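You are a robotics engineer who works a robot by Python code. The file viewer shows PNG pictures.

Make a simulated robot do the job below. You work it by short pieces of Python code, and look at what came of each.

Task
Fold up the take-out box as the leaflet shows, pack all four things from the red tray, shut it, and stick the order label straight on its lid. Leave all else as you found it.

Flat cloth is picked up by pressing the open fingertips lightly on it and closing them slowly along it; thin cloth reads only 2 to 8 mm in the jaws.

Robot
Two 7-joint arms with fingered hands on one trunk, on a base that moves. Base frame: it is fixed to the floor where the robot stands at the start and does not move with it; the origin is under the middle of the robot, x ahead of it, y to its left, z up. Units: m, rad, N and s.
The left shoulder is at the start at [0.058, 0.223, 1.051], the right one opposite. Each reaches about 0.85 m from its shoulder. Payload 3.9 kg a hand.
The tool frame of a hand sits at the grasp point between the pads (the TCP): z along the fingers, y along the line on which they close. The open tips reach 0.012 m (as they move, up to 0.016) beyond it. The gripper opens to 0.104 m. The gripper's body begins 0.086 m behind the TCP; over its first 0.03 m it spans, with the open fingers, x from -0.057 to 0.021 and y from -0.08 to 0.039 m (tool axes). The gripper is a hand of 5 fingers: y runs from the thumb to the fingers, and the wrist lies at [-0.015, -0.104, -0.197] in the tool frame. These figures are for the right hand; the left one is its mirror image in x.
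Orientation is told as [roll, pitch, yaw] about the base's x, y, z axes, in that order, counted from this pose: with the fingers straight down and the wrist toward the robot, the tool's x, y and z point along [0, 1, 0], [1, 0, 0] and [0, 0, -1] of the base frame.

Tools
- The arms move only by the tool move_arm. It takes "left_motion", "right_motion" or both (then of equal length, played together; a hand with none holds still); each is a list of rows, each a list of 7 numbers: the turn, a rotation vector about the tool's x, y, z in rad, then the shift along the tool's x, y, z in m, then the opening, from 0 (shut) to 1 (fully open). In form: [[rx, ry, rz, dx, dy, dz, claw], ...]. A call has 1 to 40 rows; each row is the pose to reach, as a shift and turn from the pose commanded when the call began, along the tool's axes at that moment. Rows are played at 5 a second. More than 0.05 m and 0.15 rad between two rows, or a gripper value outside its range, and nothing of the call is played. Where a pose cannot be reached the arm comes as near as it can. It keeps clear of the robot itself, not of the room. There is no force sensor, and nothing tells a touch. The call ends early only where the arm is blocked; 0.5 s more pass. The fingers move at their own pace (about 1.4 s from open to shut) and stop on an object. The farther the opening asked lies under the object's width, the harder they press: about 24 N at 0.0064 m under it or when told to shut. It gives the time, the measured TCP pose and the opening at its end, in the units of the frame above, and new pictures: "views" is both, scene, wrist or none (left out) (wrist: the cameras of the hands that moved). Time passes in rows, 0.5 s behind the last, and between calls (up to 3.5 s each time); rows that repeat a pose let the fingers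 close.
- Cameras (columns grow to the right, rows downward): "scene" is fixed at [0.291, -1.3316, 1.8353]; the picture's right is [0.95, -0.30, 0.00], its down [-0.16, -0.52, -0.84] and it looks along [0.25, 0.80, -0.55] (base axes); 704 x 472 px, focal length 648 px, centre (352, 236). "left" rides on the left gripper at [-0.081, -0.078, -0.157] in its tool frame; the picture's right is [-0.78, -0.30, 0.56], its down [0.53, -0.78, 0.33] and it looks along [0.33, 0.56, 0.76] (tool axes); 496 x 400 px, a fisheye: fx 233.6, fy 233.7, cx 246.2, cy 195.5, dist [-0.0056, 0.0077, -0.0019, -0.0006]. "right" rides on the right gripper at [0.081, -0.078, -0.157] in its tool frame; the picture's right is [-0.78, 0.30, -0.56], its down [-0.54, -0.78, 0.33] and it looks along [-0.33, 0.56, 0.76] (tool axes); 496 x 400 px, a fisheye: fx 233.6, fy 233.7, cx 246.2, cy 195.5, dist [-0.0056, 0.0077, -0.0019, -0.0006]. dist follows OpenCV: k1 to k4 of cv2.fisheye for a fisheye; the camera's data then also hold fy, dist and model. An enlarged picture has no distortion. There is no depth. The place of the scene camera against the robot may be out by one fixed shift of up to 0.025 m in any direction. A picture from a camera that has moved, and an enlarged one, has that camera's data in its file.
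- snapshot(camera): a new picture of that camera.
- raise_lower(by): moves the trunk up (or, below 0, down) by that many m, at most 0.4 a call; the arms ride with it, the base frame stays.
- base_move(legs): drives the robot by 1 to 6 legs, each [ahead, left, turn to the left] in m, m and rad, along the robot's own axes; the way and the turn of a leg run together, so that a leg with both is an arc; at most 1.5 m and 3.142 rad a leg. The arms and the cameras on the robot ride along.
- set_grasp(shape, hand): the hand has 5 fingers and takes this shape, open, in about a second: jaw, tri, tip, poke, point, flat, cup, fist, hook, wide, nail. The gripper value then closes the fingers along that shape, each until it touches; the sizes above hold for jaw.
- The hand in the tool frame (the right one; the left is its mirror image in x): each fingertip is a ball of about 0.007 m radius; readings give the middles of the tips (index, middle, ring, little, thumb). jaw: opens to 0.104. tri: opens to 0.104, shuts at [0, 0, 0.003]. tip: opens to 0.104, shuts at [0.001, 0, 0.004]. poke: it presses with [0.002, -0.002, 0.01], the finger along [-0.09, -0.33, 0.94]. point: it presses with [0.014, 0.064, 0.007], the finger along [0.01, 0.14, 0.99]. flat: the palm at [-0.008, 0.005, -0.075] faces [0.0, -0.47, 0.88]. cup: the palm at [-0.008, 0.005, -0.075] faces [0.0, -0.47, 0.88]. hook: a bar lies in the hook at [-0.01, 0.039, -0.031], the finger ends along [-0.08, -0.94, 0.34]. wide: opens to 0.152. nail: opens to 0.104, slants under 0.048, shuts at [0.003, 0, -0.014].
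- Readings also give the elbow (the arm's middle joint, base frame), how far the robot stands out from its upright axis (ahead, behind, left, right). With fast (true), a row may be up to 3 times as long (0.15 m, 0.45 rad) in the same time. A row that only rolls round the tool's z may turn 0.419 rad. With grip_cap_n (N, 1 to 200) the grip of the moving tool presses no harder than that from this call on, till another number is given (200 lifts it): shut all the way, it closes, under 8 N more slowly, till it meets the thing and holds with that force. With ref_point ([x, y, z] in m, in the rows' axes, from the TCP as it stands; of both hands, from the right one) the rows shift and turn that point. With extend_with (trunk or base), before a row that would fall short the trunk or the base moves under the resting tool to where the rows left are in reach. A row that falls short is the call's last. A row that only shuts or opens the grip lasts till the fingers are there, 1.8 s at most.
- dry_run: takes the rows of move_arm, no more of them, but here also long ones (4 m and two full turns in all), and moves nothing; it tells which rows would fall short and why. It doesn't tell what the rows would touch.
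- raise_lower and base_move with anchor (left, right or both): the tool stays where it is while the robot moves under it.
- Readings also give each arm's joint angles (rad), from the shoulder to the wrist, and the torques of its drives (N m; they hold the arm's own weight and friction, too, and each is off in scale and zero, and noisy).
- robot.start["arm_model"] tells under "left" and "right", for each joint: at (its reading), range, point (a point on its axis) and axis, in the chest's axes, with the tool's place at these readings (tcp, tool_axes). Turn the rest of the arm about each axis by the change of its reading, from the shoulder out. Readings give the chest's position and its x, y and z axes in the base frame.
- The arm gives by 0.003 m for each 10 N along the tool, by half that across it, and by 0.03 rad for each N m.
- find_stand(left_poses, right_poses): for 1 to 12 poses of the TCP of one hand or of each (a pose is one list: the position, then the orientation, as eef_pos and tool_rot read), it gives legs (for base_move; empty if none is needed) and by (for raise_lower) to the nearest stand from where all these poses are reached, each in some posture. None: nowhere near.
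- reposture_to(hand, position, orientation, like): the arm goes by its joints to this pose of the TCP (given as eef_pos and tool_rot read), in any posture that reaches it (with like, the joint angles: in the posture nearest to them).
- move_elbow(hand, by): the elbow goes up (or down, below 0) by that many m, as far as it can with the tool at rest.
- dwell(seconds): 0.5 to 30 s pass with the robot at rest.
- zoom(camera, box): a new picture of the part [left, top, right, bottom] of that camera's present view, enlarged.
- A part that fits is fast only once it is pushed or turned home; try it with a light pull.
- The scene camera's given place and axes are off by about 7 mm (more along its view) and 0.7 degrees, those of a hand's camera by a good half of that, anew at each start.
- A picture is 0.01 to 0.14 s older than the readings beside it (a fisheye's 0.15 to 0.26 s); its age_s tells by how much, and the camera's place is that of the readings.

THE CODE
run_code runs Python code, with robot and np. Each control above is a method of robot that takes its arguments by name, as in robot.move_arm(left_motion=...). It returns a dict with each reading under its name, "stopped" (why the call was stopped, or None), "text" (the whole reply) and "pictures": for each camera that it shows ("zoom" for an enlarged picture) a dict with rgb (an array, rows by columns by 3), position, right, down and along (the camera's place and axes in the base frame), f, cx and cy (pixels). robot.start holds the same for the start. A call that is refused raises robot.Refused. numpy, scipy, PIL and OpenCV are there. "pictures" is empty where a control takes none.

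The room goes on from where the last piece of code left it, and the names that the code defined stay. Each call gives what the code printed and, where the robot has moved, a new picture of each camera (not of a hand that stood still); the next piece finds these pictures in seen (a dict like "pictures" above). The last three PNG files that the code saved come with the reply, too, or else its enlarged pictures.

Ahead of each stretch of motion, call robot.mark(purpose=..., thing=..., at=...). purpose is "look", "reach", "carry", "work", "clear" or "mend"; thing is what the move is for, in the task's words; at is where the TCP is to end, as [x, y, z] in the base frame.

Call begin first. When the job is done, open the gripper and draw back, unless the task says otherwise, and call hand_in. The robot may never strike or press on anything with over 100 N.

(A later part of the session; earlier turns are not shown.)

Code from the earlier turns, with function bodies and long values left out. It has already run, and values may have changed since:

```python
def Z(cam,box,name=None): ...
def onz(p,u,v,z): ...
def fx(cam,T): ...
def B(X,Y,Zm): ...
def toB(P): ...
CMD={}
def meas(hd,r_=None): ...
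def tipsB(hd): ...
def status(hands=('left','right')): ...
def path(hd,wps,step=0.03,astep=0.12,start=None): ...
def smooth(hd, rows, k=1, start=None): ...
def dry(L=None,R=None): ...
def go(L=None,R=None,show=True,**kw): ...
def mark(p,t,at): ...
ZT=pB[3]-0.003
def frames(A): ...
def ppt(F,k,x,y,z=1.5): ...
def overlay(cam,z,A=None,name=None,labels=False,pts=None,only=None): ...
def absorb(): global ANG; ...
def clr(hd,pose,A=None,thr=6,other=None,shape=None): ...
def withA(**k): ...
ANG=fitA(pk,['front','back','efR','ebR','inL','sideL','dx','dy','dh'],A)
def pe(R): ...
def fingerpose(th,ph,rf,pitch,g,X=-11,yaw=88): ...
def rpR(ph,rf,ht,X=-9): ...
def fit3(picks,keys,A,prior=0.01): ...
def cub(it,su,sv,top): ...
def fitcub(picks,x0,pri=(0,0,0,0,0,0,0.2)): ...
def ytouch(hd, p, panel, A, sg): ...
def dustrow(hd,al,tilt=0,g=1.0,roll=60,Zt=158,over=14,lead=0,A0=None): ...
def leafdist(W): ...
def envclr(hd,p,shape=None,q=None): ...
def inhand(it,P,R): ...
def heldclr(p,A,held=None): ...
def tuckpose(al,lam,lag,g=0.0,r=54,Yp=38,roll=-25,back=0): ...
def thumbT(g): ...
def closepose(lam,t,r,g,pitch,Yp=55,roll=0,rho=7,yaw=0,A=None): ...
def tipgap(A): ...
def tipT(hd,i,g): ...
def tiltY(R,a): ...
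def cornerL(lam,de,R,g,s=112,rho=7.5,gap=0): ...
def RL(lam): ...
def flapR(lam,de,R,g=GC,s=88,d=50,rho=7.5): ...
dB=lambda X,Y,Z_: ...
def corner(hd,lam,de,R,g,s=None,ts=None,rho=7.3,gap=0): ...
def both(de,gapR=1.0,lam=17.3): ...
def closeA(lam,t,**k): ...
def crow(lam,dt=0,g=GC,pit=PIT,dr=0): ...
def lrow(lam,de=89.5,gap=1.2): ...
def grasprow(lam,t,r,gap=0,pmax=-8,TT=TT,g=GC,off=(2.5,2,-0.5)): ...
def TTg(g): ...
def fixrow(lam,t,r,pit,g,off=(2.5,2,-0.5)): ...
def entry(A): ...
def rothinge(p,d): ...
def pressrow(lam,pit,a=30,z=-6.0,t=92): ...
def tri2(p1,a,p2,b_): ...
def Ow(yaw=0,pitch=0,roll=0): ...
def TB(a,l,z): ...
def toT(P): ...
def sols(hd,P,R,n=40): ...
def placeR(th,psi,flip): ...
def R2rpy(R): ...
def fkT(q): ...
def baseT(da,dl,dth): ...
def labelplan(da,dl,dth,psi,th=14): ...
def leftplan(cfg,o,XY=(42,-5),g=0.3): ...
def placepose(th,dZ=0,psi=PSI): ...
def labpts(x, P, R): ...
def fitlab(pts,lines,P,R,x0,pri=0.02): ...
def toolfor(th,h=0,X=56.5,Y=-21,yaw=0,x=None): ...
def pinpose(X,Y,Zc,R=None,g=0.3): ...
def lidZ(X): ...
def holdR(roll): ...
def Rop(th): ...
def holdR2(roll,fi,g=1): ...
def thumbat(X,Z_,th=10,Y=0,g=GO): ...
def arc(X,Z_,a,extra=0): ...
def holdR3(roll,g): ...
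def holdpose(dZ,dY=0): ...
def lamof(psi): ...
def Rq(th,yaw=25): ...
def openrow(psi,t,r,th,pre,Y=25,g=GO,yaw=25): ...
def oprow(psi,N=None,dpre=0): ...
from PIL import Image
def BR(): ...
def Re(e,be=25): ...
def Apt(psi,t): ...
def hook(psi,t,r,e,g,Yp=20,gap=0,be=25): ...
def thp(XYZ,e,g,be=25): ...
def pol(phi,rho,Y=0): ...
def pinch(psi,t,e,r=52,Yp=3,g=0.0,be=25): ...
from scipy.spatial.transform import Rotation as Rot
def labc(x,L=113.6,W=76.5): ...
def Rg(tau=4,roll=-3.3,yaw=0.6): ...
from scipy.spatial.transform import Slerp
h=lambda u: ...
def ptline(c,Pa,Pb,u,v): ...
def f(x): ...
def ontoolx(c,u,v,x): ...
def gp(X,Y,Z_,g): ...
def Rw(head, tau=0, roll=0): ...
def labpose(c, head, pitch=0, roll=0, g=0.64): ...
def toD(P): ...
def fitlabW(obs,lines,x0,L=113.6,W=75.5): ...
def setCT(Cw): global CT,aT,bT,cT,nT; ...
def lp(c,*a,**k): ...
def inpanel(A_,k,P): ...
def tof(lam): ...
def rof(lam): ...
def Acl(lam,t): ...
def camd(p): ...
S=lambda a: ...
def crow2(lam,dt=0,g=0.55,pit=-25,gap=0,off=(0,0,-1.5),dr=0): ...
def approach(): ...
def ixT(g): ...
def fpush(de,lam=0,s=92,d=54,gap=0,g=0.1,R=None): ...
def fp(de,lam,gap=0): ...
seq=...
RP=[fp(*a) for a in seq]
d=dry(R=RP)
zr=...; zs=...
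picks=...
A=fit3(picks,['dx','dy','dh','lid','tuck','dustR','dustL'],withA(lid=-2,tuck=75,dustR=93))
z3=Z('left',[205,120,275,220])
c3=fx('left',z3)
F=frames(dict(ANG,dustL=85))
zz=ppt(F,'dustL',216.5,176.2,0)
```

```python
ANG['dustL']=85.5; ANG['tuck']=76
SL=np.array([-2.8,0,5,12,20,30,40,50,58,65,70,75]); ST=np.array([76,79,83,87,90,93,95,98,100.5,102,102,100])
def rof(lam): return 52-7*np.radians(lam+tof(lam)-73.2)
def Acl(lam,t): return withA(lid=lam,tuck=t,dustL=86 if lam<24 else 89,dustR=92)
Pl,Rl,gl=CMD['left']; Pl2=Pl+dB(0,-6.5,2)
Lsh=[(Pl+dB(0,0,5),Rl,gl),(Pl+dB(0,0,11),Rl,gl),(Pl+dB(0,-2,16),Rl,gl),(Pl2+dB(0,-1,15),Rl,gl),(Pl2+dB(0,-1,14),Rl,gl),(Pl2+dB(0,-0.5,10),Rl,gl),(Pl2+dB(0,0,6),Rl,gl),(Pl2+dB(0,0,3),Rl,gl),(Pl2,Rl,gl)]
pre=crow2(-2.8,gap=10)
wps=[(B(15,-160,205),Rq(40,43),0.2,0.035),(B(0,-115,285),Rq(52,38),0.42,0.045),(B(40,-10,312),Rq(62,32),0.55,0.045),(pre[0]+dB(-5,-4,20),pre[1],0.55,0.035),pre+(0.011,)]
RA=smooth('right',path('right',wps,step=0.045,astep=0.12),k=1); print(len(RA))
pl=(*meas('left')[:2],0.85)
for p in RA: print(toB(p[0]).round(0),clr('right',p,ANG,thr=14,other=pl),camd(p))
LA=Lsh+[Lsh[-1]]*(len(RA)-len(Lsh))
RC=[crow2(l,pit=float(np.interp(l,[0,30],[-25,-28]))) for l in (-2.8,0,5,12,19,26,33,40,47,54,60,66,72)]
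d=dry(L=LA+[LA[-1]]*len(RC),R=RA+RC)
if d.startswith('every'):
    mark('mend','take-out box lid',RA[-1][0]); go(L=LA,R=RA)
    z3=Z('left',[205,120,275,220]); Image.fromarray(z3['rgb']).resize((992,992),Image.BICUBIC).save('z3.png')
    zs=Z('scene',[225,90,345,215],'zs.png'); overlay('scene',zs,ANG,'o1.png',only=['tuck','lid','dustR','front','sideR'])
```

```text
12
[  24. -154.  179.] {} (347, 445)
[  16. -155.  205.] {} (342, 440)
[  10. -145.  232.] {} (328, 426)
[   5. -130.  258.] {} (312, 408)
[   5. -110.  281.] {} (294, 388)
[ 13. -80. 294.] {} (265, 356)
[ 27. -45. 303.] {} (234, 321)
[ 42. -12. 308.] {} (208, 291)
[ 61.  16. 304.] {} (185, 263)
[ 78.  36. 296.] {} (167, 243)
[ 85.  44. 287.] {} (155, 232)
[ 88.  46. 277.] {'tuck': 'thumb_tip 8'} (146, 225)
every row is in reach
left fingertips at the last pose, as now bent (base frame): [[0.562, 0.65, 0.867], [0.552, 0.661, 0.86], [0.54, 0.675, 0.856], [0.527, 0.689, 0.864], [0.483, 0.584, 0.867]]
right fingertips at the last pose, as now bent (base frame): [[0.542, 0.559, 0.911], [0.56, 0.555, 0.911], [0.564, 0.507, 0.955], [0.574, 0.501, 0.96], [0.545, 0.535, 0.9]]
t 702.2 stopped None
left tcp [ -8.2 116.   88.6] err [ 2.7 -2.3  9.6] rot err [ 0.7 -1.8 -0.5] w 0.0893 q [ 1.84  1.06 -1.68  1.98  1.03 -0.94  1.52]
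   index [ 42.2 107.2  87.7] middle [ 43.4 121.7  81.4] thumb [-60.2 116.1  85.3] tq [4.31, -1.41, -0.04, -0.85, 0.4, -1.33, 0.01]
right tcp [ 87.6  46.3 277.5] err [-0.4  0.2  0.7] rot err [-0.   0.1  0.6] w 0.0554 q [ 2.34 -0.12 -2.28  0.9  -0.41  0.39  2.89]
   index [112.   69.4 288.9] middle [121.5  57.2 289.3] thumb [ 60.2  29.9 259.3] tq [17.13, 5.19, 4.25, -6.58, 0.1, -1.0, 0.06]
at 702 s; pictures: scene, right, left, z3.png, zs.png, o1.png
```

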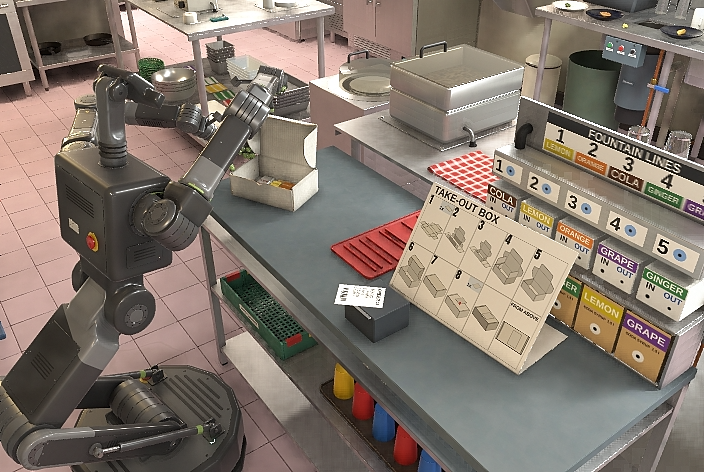

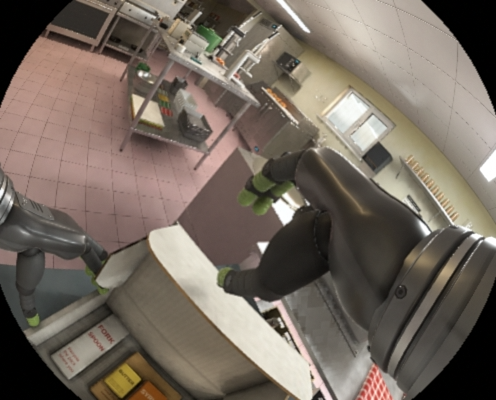

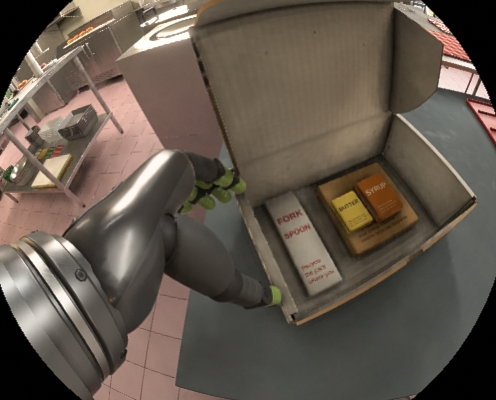

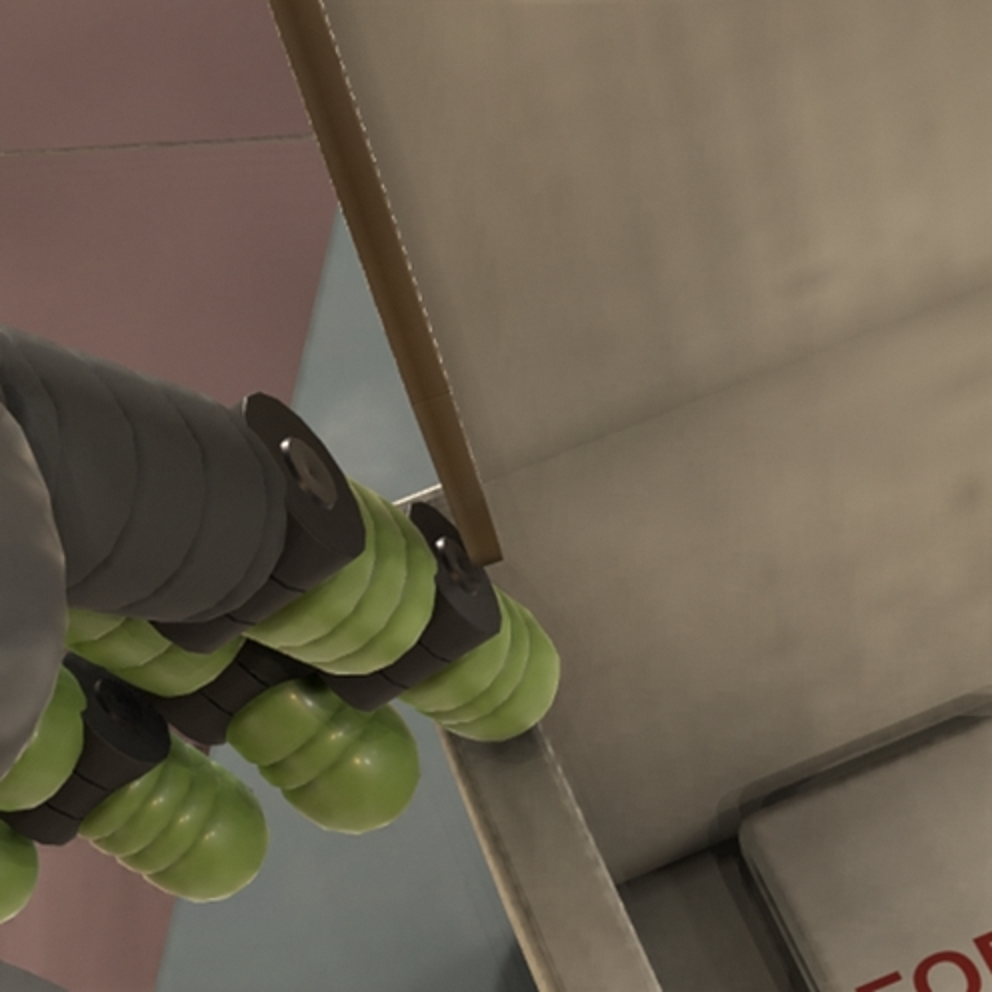

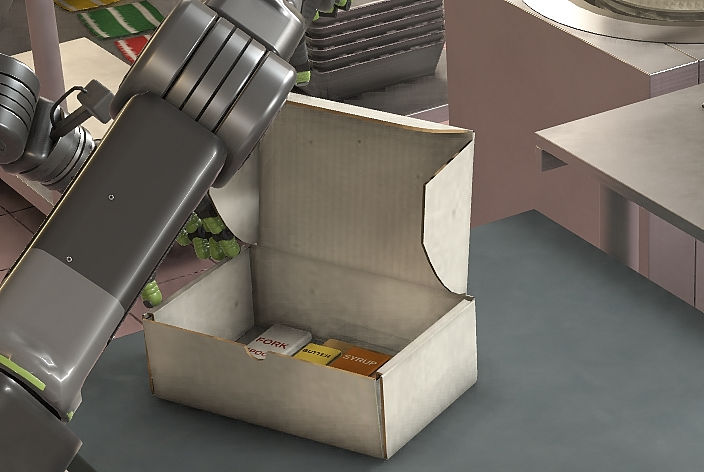

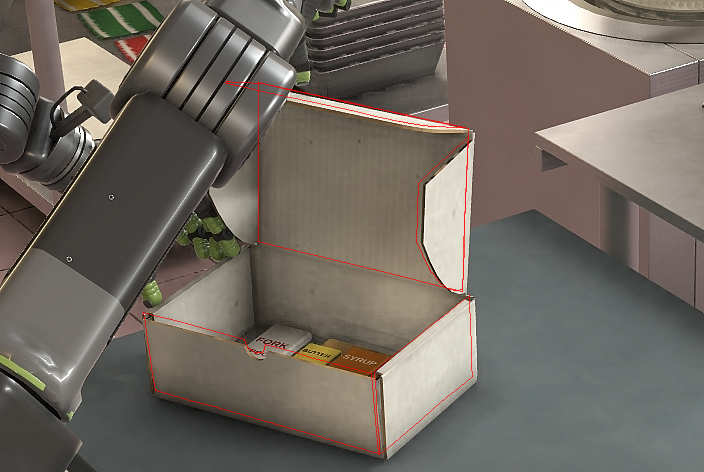

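```python
zl=Z('left',[190,20,490,340])
Image.fromarray(zl['rgb']).resize((992,992),Image.BICUBIC).save('zl.png')
zr=Z('right',[10,190,330,400]); Image.fromarray(zr['rgb']).resize((992,992),Image.BICUBIC).save('zr.png')
c3=fx('left',z3)
print('rim inner',[toB(onz(c3,h(u),h(v),ZT+0.0795)).round(1) for u,v in [(656,985),(543,730)]],'outer',[toB(onz(c3,h(u),h(v),ZT+0.0795)).round(1) for u,v in [(538,985),(440,730)]])
print('flap root outer',toB(onz(c3,h(473),h(567),ZT+0.100)).round(1))
print('index inner',[toB(onz(c3,h(u),h(v),ZT+z/1000)).round(1) for u,v,z in [(560,665,88),(525,607,94),(498,595,101),(436,560,109)]])
```

```text
rim inner [array([  7.7, 103.4,  79.5]), array([ 39.3, 103.7,  79.5])] outer [array([ 12.3, 113.6,  79.5]), array([ 44. , 113.3,  79.5])]
flap root outer [ 45.5 104.8 100. ]
index inner [array([ 39.9, 100.1,  88. ]), array([ 43.5, 101.4,  94. ]), array([ 40.5, 103.8, 101. ]), array([ 40.4, 108.2, 109. ])]
at 702 s; pictures: zl.png, zr.png
```

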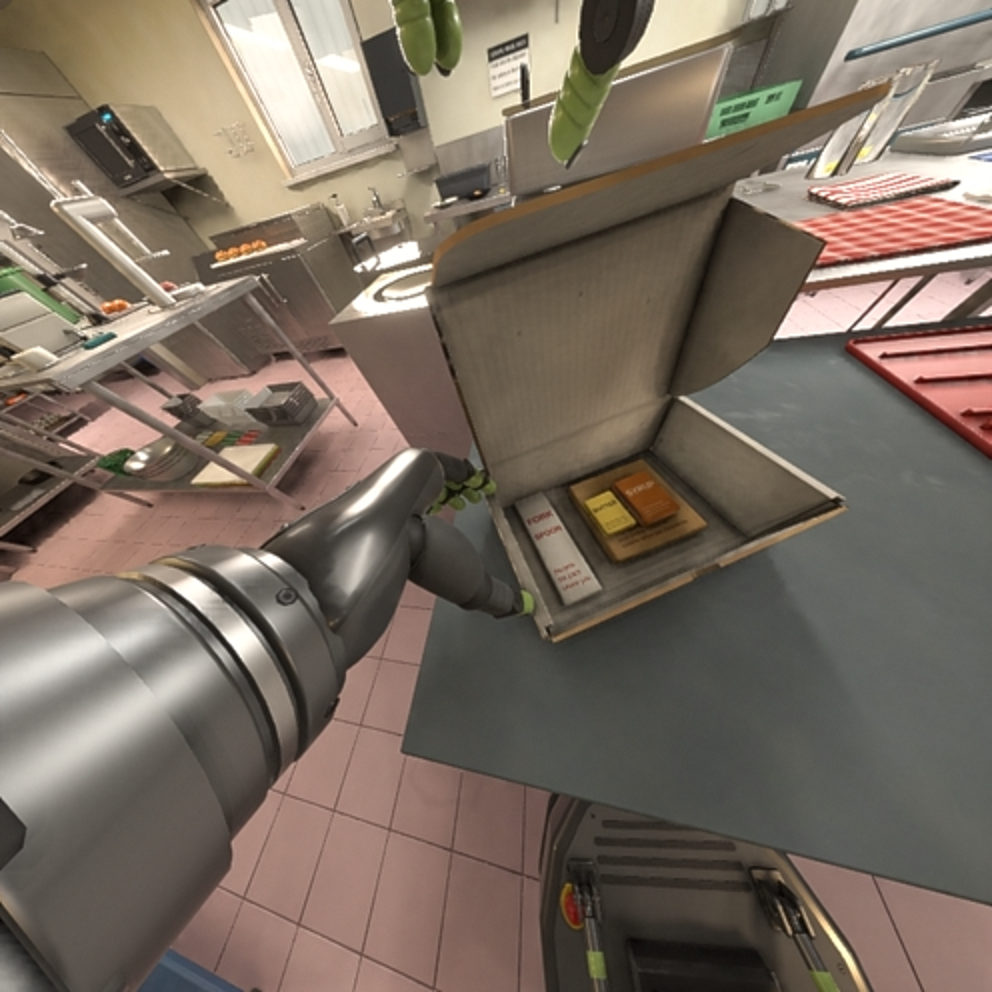

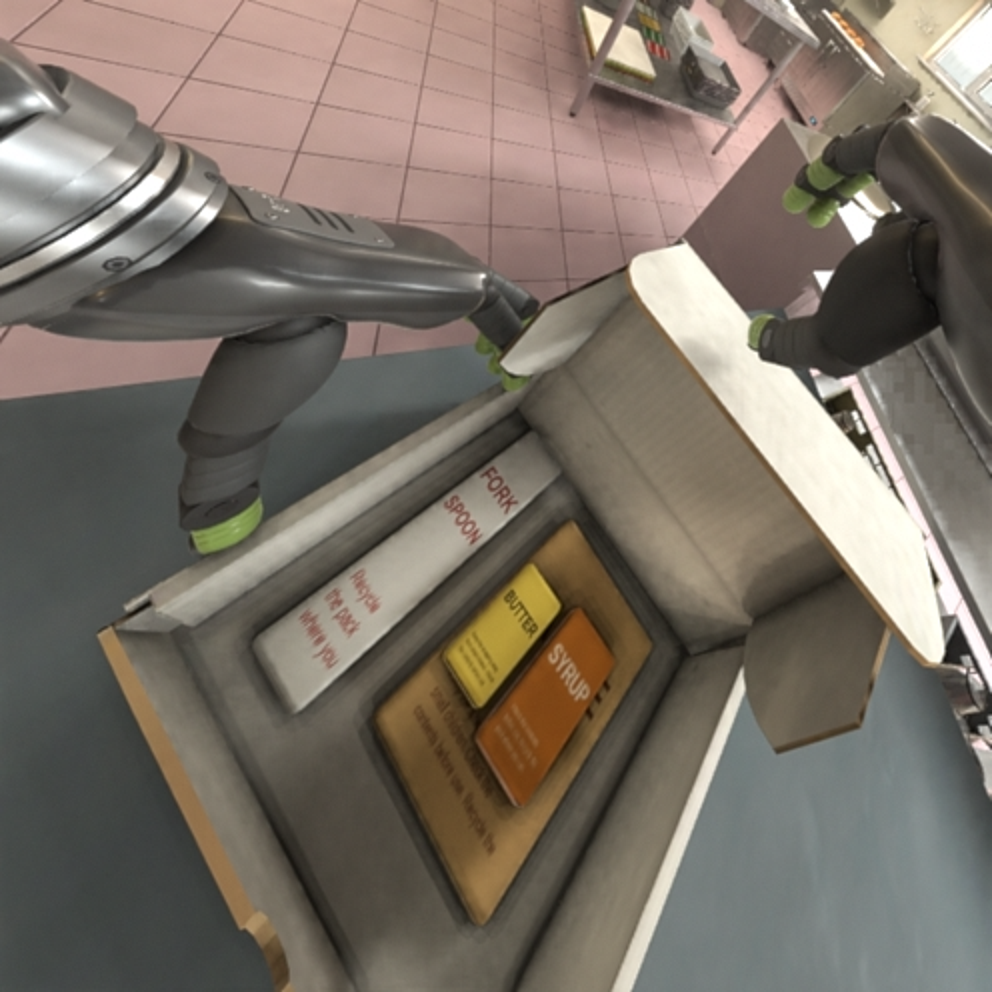

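```python
picks=[('scene',zs,475,298,'sideR',75.4,-196.5,0),('scene',zs,478,380,'sideR',75.4,-117,0),('scene',zs,386,459,'sideR',-75.4,-117,0),('scene',zs,154,395,'sideL',-75.4,117,0),('scene',zs,143,317,'front',-152.3,115,0),('scene',zs,474,130,'lid',298,-106.5,0),('scene',zs,426,184,'dustR',266.8,-176.2,0),
('left',zl,h(553),h(642),'front',-152.3,115,0),('left',zl,h(847),h(508),'front',-152.3,-115,0),('left',zl,h(426),h(291),'lid',298,106.5,0),('left',zl,h(826),h(241),'dustR',266.8,-176.2,0),('left',zl,h(880),h(86),'tuck',368.7,-81,0),
('right',zr,h(97),h(633),'front',-152.3,115,0),('right',zr,h(682),h(237),'lid',298,106.5,0),('right',zr,h(778),h(754),'dustR',216.5,-176.2,0),('right',zr,h(860),h(728),'dustR',266.8,-176.2,0),('right',zr,h(632),h(280),'tuck',368.7,81,0)]
A=fit3(picks,['dx','dy','dh','lid','tuck','dustR','front'],ANG)
overlay('right',zr,A,'o1.png',only=['tuck','lid','dustR','front','sideL']); overlay('left',zl,A,'o2.png',only=['tuck','lid','dustR','front','sideR'])
```

```text
{'dx': -5.5, 'dy': -7.0, 'dh': 1.0, 'lid': -3.8, 'tuck': 77.4, 'dustR': 94.2, 'front': 85.8} res [ 1.1  0.6  1.4  0.8  2.8  0.1  0.9  0.6  4.4  2.   4.2  4.   0.3  1.4
  2.4  1.  10.6]
at 702 s; pictures: o1.png, o2.png
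```

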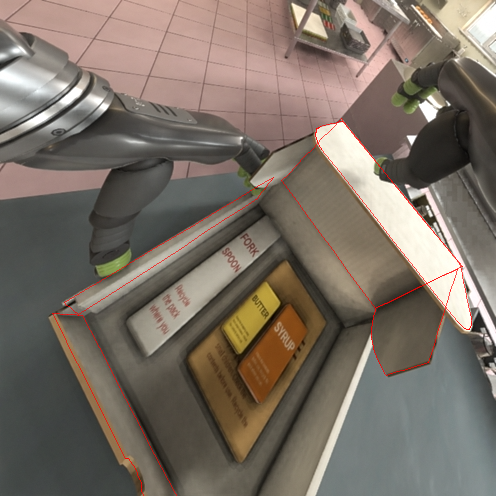

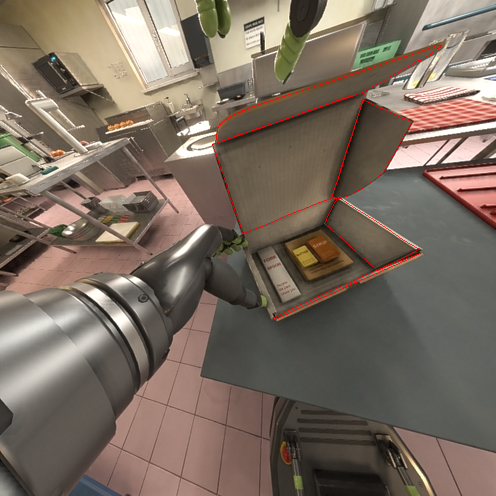

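```python
ANG.update(A); absorb()
SL[0]=-3.8; ST[0]=77
RC=[crow2(-3.8,gap=4)]+[crow2(l,pit=float(np.interp(l,[0,30],[-25,-28]))) for l in (-3.8,0,5,11,17,22,26,30,34)]
d=dry(R=RC)
if d.startswith('every'):
    mark('mend','take-out box lid',RC[-1][0]); go(R=RC)
    A=Acl(34,tof(34))
    zs=Z('scene',[225,110,335,215],'zs.png'); overlay('scene',zs,A,'o1.png',only=['tuck','lid','dustR','front','sideR'])
    zl=Z('left',[210,90,440,340]); overlay('left',zl,A,'o2.png',only=['tuck','lid','front','sideL'])
```

```text
every row is in reach
right fingertips at the last pose, as now bent (base frame): [[0.575, 0.596, 1.012], [0.591, 0.593, 1.012], [0.591, 0.525, 1.045], [0.601, 0.518, 1.05], [0.568, 0.533, 0.979]]
t 704.8 stopped None
right tcp [ -6.7  46.8 212. ] err [-1.8  1.2  4.2] rot err [-0.2 -0.1  0.5] w 0.0574 q [ 2.56  0.03 -2.42  1.61 -0.18 -0.13  2.76]
   index [ 17.2  69.5 225. ] middle [ 26.6  57.4 225.6] thumb [-33.9  30.1 192. ] tq [13.65, 3.83, 4.05, -5.88, -0.26, -0.65, 0.06]
at 705 s; pictures: scene, right, zs.png, o1.png, o2.png
```

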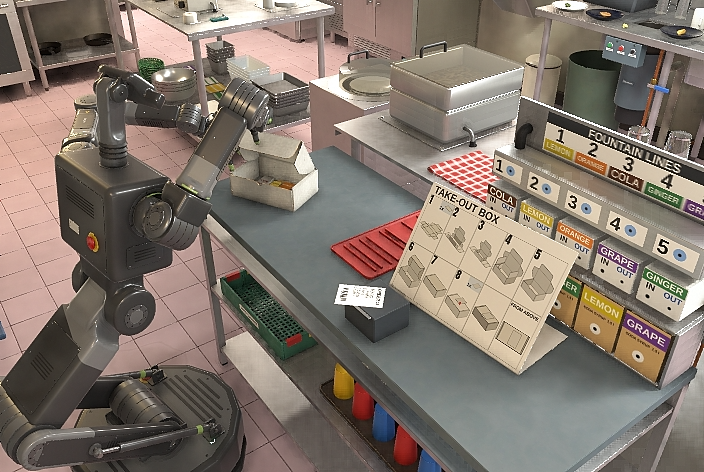

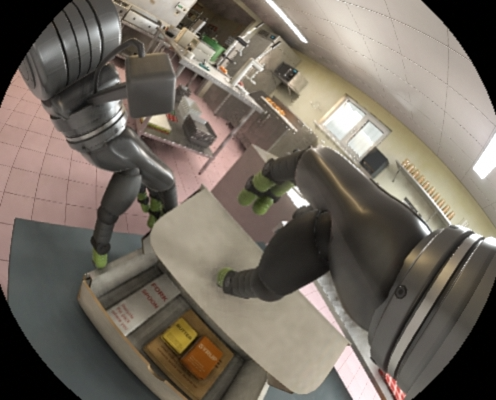

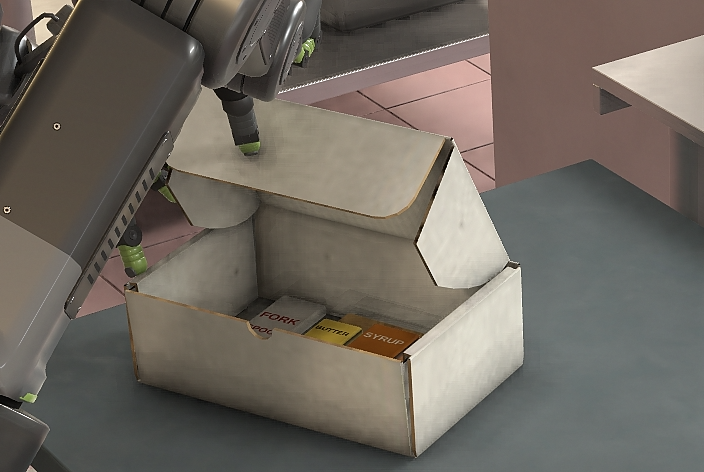

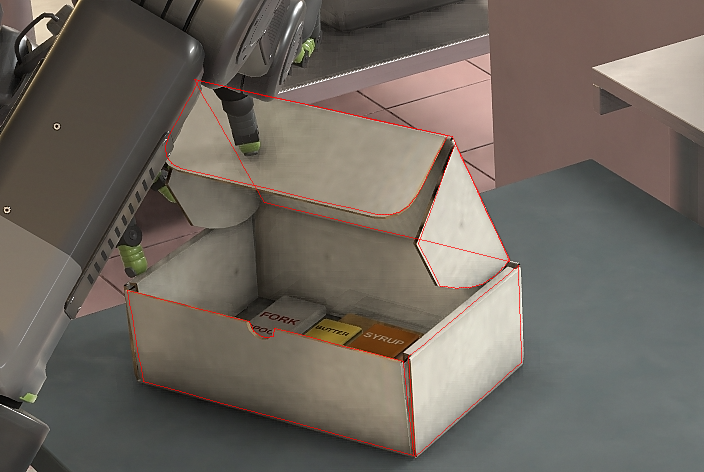

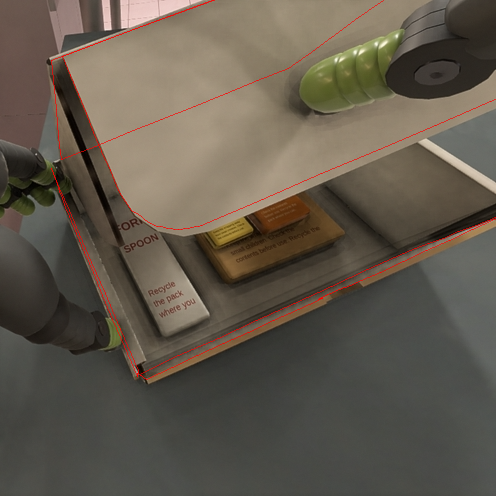

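```python
RC=[crow2(l,pit=-28,off=(0.5,0,-2.5)) for l in (39,44,49,54,58,61)]
d=dry(R=RC)
if d.startswith('every'):
    go(R=RC)
    A=Acl(61,tof(61))
    zs=Z('scene',[225,135,330,215],'zs.png'); overlay('scene',zs,A,'o1.png',only=['tuck','lid','front','sideR'])
    zl=Z('left',[230,170,430,350]); overlay('left',zl,A,'o2.png',only=['tuck','lid','front','sideL'])
    zr=Z('right',[60,190,330,400]); overlay('right',zr,A,'o3.png',only=['tuck','lid','front'])
```

```text
every row is in reach
right fingertips at the last pose, as now bent (base frame): [[0.553, 0.574, 0.948], [0.569, 0.571, 0.948], [0.57, 0.502, 0.981], [0.58, 0.496, 0.986], [0.546, 0.509, 0.915]]
t 706.5 stopped None
right tcp [-38.4  43.8 146.4] err [-2.5 -1.8  2.8] rot err [-0.2 -0.1  0.5] w 0.0581 q [ 2.4   0.13 -2.33  1.78  0.1  -0.34  2.29]
   index [-14.3  68.8 160.3] middle [ -5.   54.4 160. ] thumb [-67.1  27.8 124.9] tq [13.8, 3.09, 4.33, -5.4, -0.48, -0.51, -0.05]
at 707 s; pictures: scene, right, o1.png, o2.png, o3.png
```

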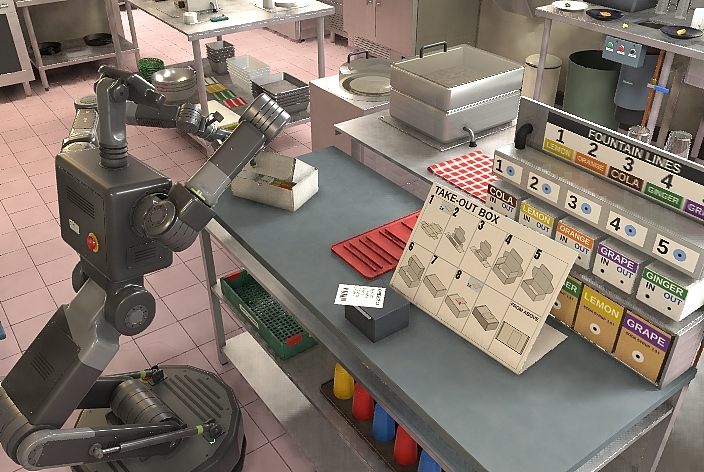

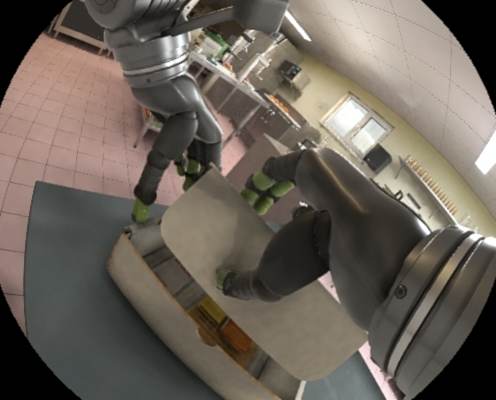

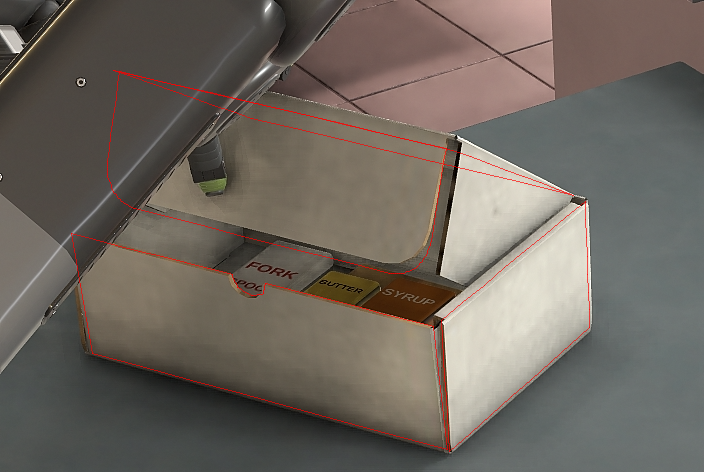

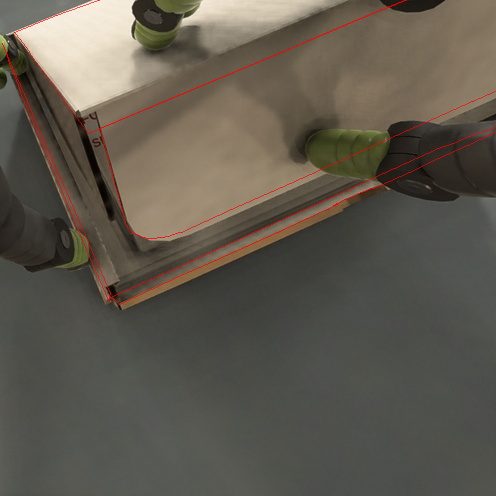

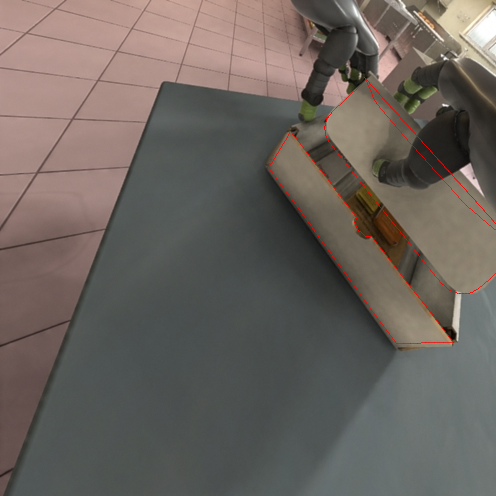

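```python
picks=[('scene',zs,456,135,'lid',298,-106.5,0),('scene',zs,589,201,'sideR',75.4,-196.5,0),('scene',zs,591,330,'sideR',75.4,-117,0),('scene',zs,451,453,'sideR',-75.4,-117,0),('scene',zs,86,353,'sideL',-75.4,117,0),('scene',zs,434,327,'front',-152.3,-115,0),('scene',zs,395,263,'tuck',368.7,-81,0),
('left',zl,77,113,'lid',298,106.5,0),('left',zl,121,309,'front',-152.3,115,0),('left',zl,172,240,'tuck',368.7,81,0),('right',zr,371,73,'lid',298,106.5,0),('right',zr,288,133,'front',-152.3,115,0),('right',zr,452,345,'front',-152.3,-115,0)]
A=fit3(picks,['dx','dy','dh','lid','tuck','front'],Acl(59,98))
print(tipgap(A),entry(A))
tp=tipsB('right'); print('thumb in tuck',(inpanel(A,'tuck',tp[4])-[298,0,0]).round(1),'index in lid',(inpanel(A,'lid',tp[0])-[298,0,0]).round(1),'middle',(inpanel(A,'lid',tp[1])-[298,0,0]).round(1))
overlay('scene',zs,A,'o1.png',only=['tuck','lid','front','sideR']); overlay('left',zl,A,'o2.png',only=['tuck','lid','front','sideL'])
status(('left',))
```

```text
{'dx': 0.2, 'dy': 0.3, 'dh': 0.0, 'lid': 58.7, 'tuck': 105.2, 'front': 85.3} res [0.5 1.1 1.2 0.6 0.1 1.6 1.1 1.  0.4 9.4 1.2 1.2 0.5]
(array([-62.5,   0.3, 100.6]), array([-79. ,  50.3,  79.4])) (np.float64(67.2), 'clear', np.float64(15.0))
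thumb in tuck [ 49.7  27.5 -13.2] index in lid [-20.4  68.4  -6.6] middle [-28.   54.  -11.8]
t 706.5 stopped None
left tcp [ -0.6 123.4  88.4] err [ 2.8 -2.   9.4] rot err [ 0.8 -1.8 -0.5] w 0.089 q [ 1.84  1.06 -1.68  1.98  1.04 -0.95  1.52]
   index [ 51.  113.4  88.4] middle [ 51.2 128.2  81.3] thumb [-52.3 124.8  84.5] tq [4.45, -1.57, 0.26, -0.6, 0.72, -1.26, -0.01]
at 707 s; pictures: o1.png, o2.png
```

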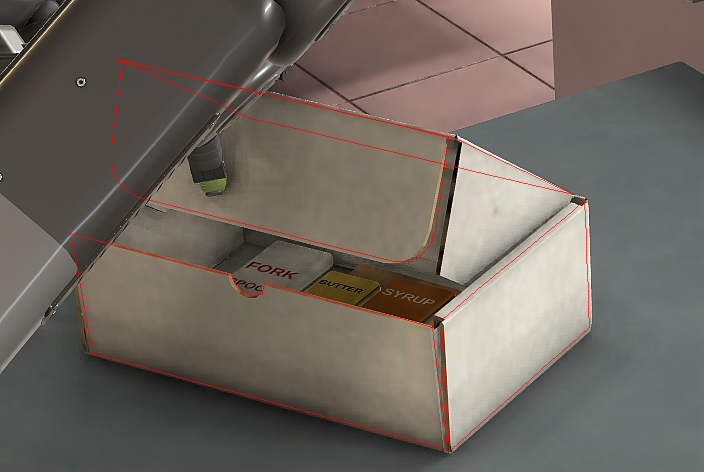

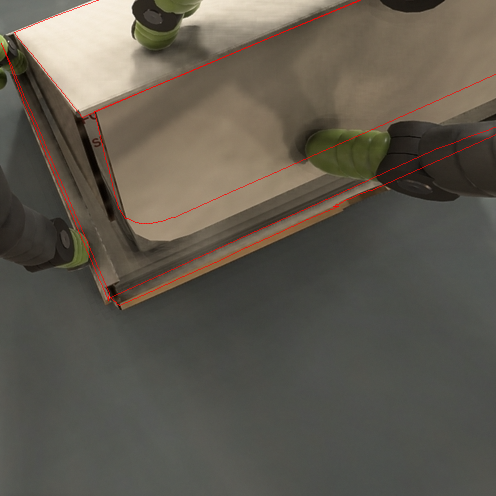

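```python
A['tuck']=97.8; ANG.update(A); absorb()
H_=ppt(frames(ANG),'lid',152.7,0,1.5)
def rh(p,dg,dx=0):
    Rr=BR()@Rot.from_euler('y',-dg,degrees=True).as_matrix()@BR().T; c=B(*H_)
    return (c+Rr@(p[0]-c)+dB(dx,0,0),Rr@p[1],p[2])
p0=CMD['right']; RC=[rh(p0,a,x) for a,x in [(3,0.7),(6,1.2),(9,1.2),(12,1.2)]]
mm=(*meas('right')[:2],0.55)
for a in (6,9,12): 
    p=rh(mm,a,1.2); print(a,toB(p[0]+p[1]@thumbT(0.55)).round(1),clr('right',p,withA(lid=ANG['lid']+a),thr=8),tipgap(withA(lid=ANG['lid']+a))[0])
d=dry(R=RC)
if d.startswith('every'):
    go(R=RC)
    A=withA(lid=ANG['lid']+12)
    zs=Z('scene',[225,135,330,215],'zs.png'); overlay('scene',zs,A,'o1.png',only=['tuck','lid','front','sideR'])
    zl=Z('left',[230,170,430,350],'zl.png')
    zr=Z('right',[100,190,330,400],'zr.png')
```

```text
6 [-68.4  27.6 111.5] {'lid': 'index_tip -1, middle_tip 4, index 5', 'tuck': 'thumb_tip -4, thumb 8, index 8'} [-72.6   0.   88.6]
9 [-69.8  27.6 103.6] {'lid': 'index_tip -1, middle_tip 4, index 5', 'tuck': 'thumb_tip -4, thumb 8, index 8'} [-72.8   0.   80.5]
12 [-70.9  27.6  95.6] {'lid': 'index_tip -1, middle_tip 4, index 5', 'tuck': 'thumb_tip -4, thumb 8, index 8'} [-72.7   0.   72.4]
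every row is in reach
right fingertips at the last pose, as now bent (base frame): [[0.544, 0.565, 0.928], [0.56, 0.561, 0.929], [0.557, 0.489, 0.951], [0.566, 0.482, 0.956], [0.543, 0.505, 0.883]]
t 707.8 stopped None
right tcp [-47.   43.6 120.3] err [-1.5 -1.7  2.5] rot err [-0.1 -0.2  0.6] w 0.0575 q [ 2.2   0.23 -2.24  1.9  -0.13 -0.67  2.18]
   index [-26.3  68.1 138.2] middle [-17.3  54.2 140.6] thumb [-67.9  27.   94.8] tq [13.97, 1.89, 6.33, -3.54, -0.65, -0.58, -0.02]
at 708 s; pictures: scene, right, o1.png, zl.png, zr.png
```

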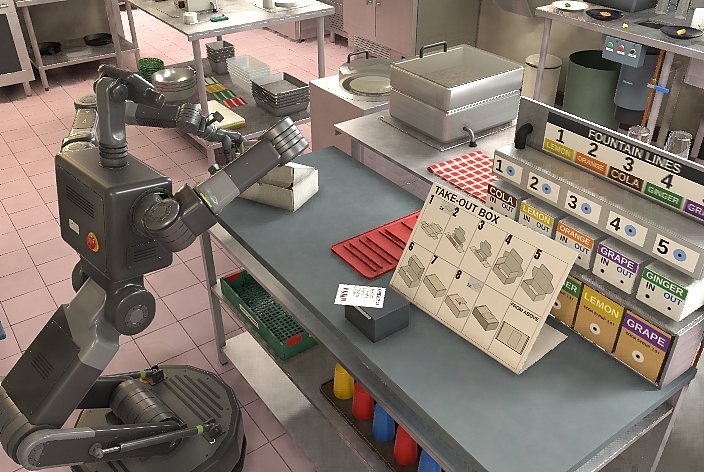

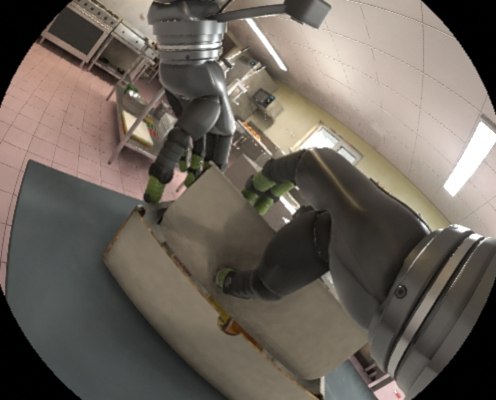

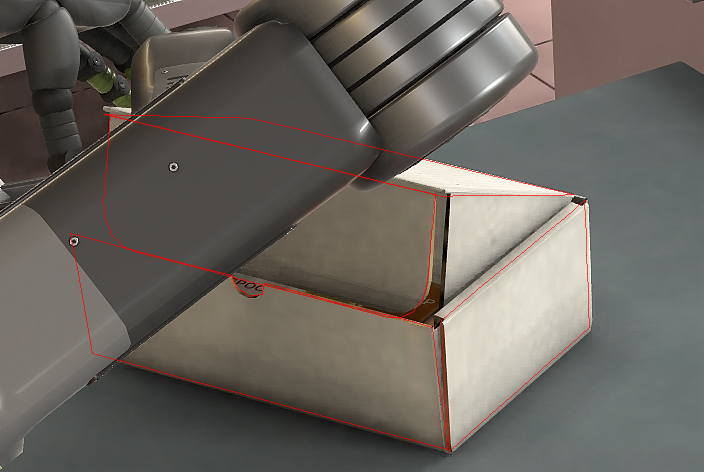

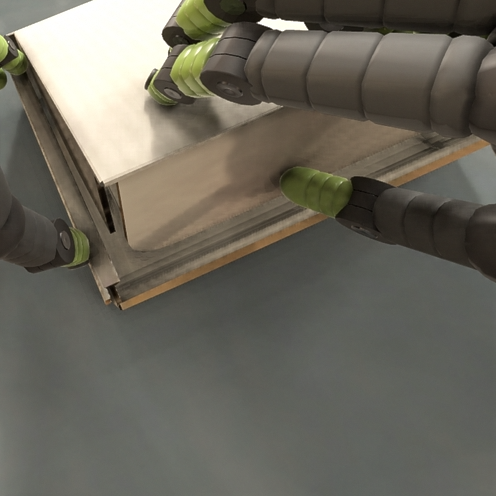

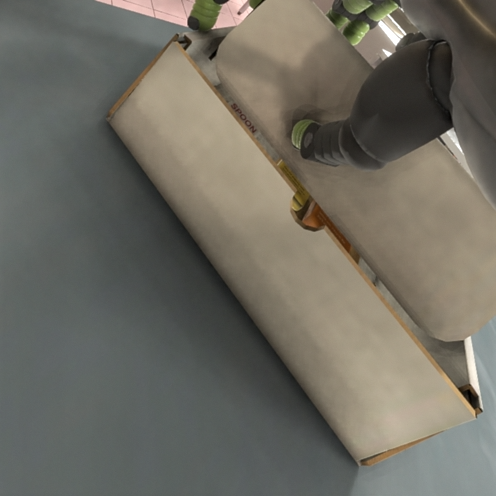

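```python
A=withA(lid=69.6,tuck=100)
tp=tipsB('right'); print('index in lid',(inpanel(A,'lid',tp[0])-[298,0,0]).round(1))
mm=meas('right'); Rb=BR().T@mm[1]; print('theta',np.degrees(np.arcsin(-Rb[2,2])), Rb.round(2))
cm=CMD['right']; ixc=toB(cm[0]+cm[1]@ixT(0.55)); print('cmd index in lid',(inpanel(A,'lid',ixc)-[298,0,0]).round(1))
ic=inpanel(A,'lid',ixc)
R00=cm[1]; R11=Rq(72,30); sl=Slerp([0,1],Rot.from_matrix(np.array([R00,R11])))
def prow(lam,a,g,ds=0,dz=0):
    c=ppt(frames(withA(lid=lam)),'lid',ic[0]+ds,ic[1],ic[2]+dz); R=sl(a).as_matrix(); return (B(*c)-R@ixT(g),R,g)
seq=[(72,0.2,0.55,0),(74.5,0.45,0.55,0),(77,0.7,0.55,0),(80,0.9,0.55,0),(83.5,1,0.55,0),(87,1,0.55,0),(90.5,1,0.55,0),(93.5,1,0.55,0),(95,1,0.55,0)]
RC=[prow(*a) for a in seq]
off=mm[0]-cm[0]
for a,p in zip(seq,RC):
    q=(p[0]+off,p[1],p[2]); print(a,'thumb',toB(q[0]+q[1]@thumbT(q[2])).round(0),'index',toB(q[0]+q[1]@ixT(q[2])).round(1),clr('right',q,withA(lid=a[0],tuck=95),thr=9))
```

```text
index in lid [-23.   68.1  -5. ]
theta 51.21879839020749 [[-0.5   0.65  0.58]
 [ 0.86  0.45  0.24]
 [-0.11  0.62 -0.78]]
cmd index in lid [-25.8  69.4  -3.7]
(72, 0.2, 0.55, 0) thumb [-75.  27.  95.] index [-28.   67.7 133.8] {'front': 'thumb_tip 7', 'lid': 'index_tip -2, middle_tip 2, index 5', 'tuck': 'thumb_tip -2'}
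(74.5, 0.45, 0.55, 0) thumb [-80.  27.  96.] index [-30.2  67.7 129. ] {'front': 'thumb_tip 6', 'lid': 'index_tip -2, middle_tip 2, index 7', 'tuck': 'thumb_tip 5'}
(77, 0.7, 0.55, 0) thumb [-85.  26.  96.] index [-32.1  67.7 124.2] {'front': 'thumb_tip 8', 'lid': 'index_tip -2, middle_tip 1, ring_tip 7'}
(80, 0.9, 0.55, 0) thumb [-89.  26.  95.] index [-34.2  67.7 118.3] {'front': 'thumb_tip 8', 'lid': 'index_tip -2, middle_tip -0, ring_tip 6'}
(83.5, 1, 0.55, 0) thumb [-92.  26.  90.] index [-36.2  67.7 111.2] {'front': 'thumb_tip 6', 'lid': 'index_tip -2, middle_tip -1, ring_tip 5'}
(87, 1, 0.55, 0) thumb [-93.  26.  83.] index [-37.7  67.7 104.1] {'front': 'thumb_tip 3', 'lid': 'index_tip -2, middle_tip -1, ring_tip 4'}
(90.5, 1, 0.55, 0) thumb [-94.  26.  76.] index [-38.9  67.7  96.9] {'front': 'thumb_tip 4', 'lid': 'index_tip -2, middle_tip -2, ring_tip 3'}
(93.5, 1, 0.55, 0) thumb [-95.  26.  70.] index [-39.5  67.7  90.6] {'front': 'thumb_tip 5, thumb 8', 'lid': 'middle_tip -2, index_tip -2, ring_tip 2'}
(95, 1, 0.55, 0) thumb [-95.  26.  67.] index [-39.7  67.7  87.5] {'front': 'thumb_tip 6, thumb 7', 'lid': 'middle_tip -2, index_tip -2, ring_tip 2'}
at 708 s; pictures: none, as the robot has not moved
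```

```python
seq=[(72,0.2,0.55,0),(74.5,0.45,0.55,0),(77,0.7,0.65,0),(80,0.9,0.65,0),(83.5,1,0.65,0),(87,1,0.65,0),(90.5,1,0.65,0),(93.3,1,0.65,0),(95,1,0.65,0)]
RC=[prow(*a) for a in seq]
Pl,Rl,gl=CMD['left']
LA=[(Pl,Rl,gl),(Pl+dB(0,0,4),Rl,gl),(Pl+dB(0,2,12),Rl,gl),(Pl+dB(0,10,20),Rl,gl),(Pl+dB(0,20,27),Rl,gl),(Pl+dB(0,30,32),Rl,gl),(Pl+dB(0,38,35),Rl,gl),(Pl+dB(0,42,36),Rl,gl),(Pl+dB(0,43,36),Rl,gl)]
d=dry(L=LA,R=RC)
if d.startswith('every'):
    mark('work','take-out box lid',RC[-1][0]); go(L=LA,R=RC)
    A=withA(lid=95,tuck=88)
    zs=Z('scene',[225,135,330,215],'zs.png'); overlay('scene',zs,A,'o1.png',only=['lid','front','sideR'])
    zl=Z('left',[230,170,430,350],'zl.png')
    zr=Z('right',[100,150,330,400],'zr.png')
```

```text
every row is in reach
left fingertips at the last pose, as now bent (base frame): [[0.531, 0.68, 0.903], [0.521, 0.691, 0.896], [0.51, 0.705, 0.892], [0.496, 0.719, 0.9], [0.452, 0.614, 0.903]]
right fingertips at the last pose, as now bent (base frame): [[0.534, 0.55, 0.875], [0.55, 0.547, 0.875], [0.552, 0.485, 0.919], [0.562, 0.479, 0.924], [0.525, 0.481, 0.853]]
t 710.3 stopped None
left tcp [ -2.3 167.4 115. ] err [ 1.2 -0.7  0. ] rot err [-0.2 -0.1 -0.2] w 0.0887 q [ 1.94  1.18 -1.68  1.99  1.22 -0.98  1.36]
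   index [ 48.1 158.1 111.8] middle [ 49.2 172.5 106.2] thumb [-55.5 168.5 112.9] tq [8.69, -2.8, 5.27, 0.06, -0.29, 0.48, 0.0]
right tcp [-68.1  40.5  78.7] err [ 0.4 -1.4  2.4] rot err [ 0.  -0.2  0.5] w 0.0697 q [ 2.25  0.18 -2.23  1.83  0.56 -0.4   1.73]
   index [-37.8  67.9  87.6] middle [-27.4  53.7  87.6] thumb [-102.1   21.4   62.7] tq [14.42, 2.59, 5.41, -3.08, -0.31, -0.04, 0.08]
at 710 s; pictures: scene, right, left, o1.png, zl.png, zr.png
```

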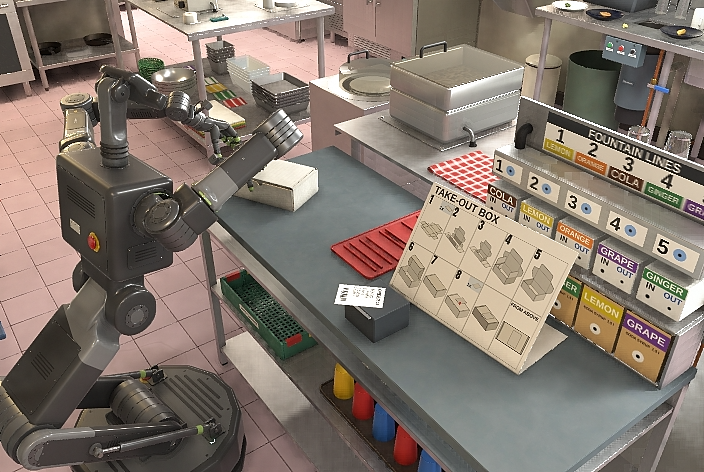

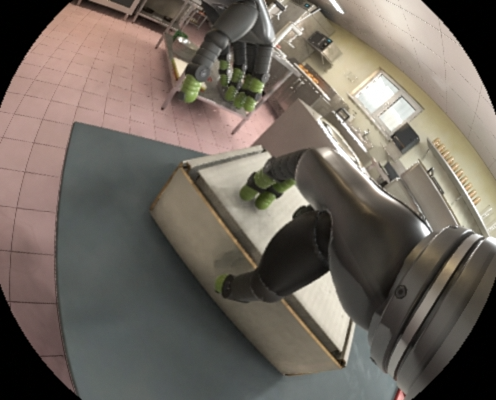

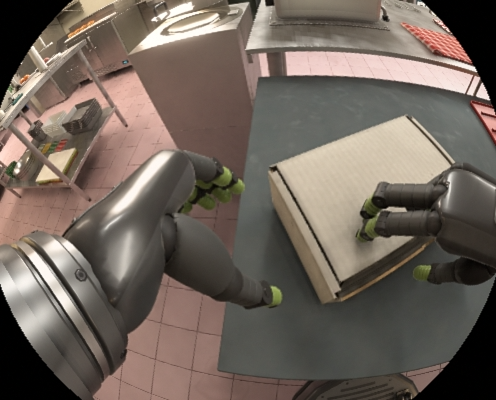

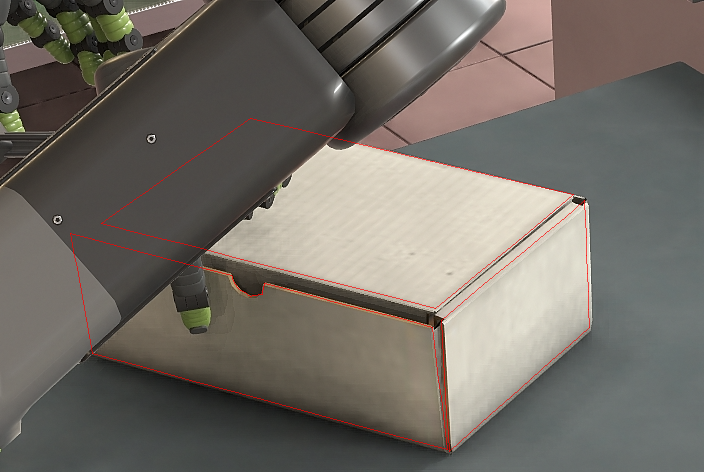

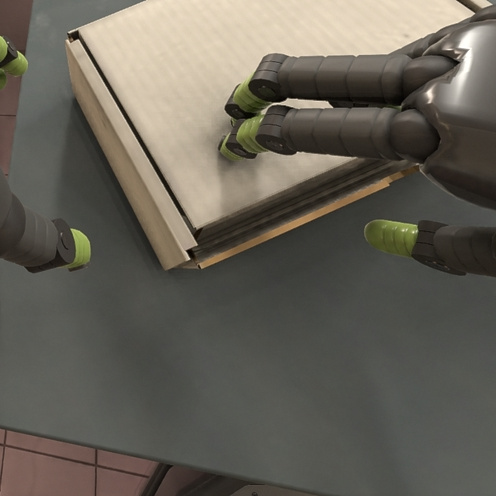

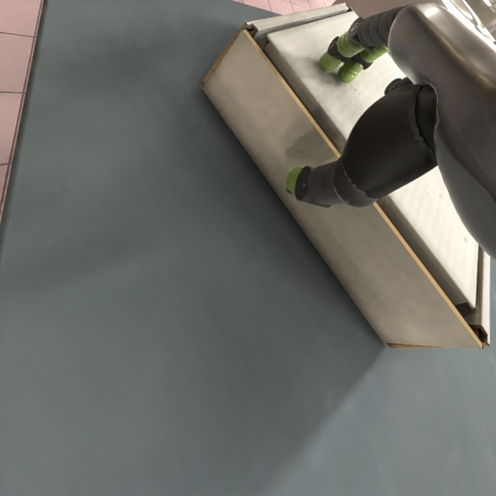

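```python
P,R,g=CMD['right']
RC=[(P+dB(0,0,-1.5),R,g),(P+dB(0,0,-1.5),R,g),(P+dB(0,0,2),R,g),(P+dB(-1,0,8),R,g),(P+dB(-4,-3,20),R,g),(P+dB(-10,-15,38),R,g),(P+dB(-16,-32,52),R,g)]
mark('clear','take-out box lid',RC[-1][0]); go(R=RC)
A=withA(lid=95,tuck=84)
zs=Z('scene',[225,135,330,215],'zs.png'); overlay('scene',zs,A,'o1.png',only=['lid','front','sideR'])
zl=Z('left',[250,100,480,320],'zl.png')
zr=Z('right',[100,150,330,400],'zr.png')
```

```text
t 712.0 stopped None
right tcp [-85.2   7.9 131.5] err [-0.6 -2.   3.2] rot err [ 0.  -0.1  0.5] w 0.069 q [ 2.39  0.31 -2.22  1.91  0.82 -0.35  1.49]
   index [-54.9  35.3 140.4] middle [-46.2  21.1 140.6] thumb [-119.1  -11.2  115.5] tq [14.27, 0.84, 5.72, -4.59, -0.38, 0.22, -0.05]
at 712 s; pictures: scene, right, o1.png, zl.png, zr.png
```

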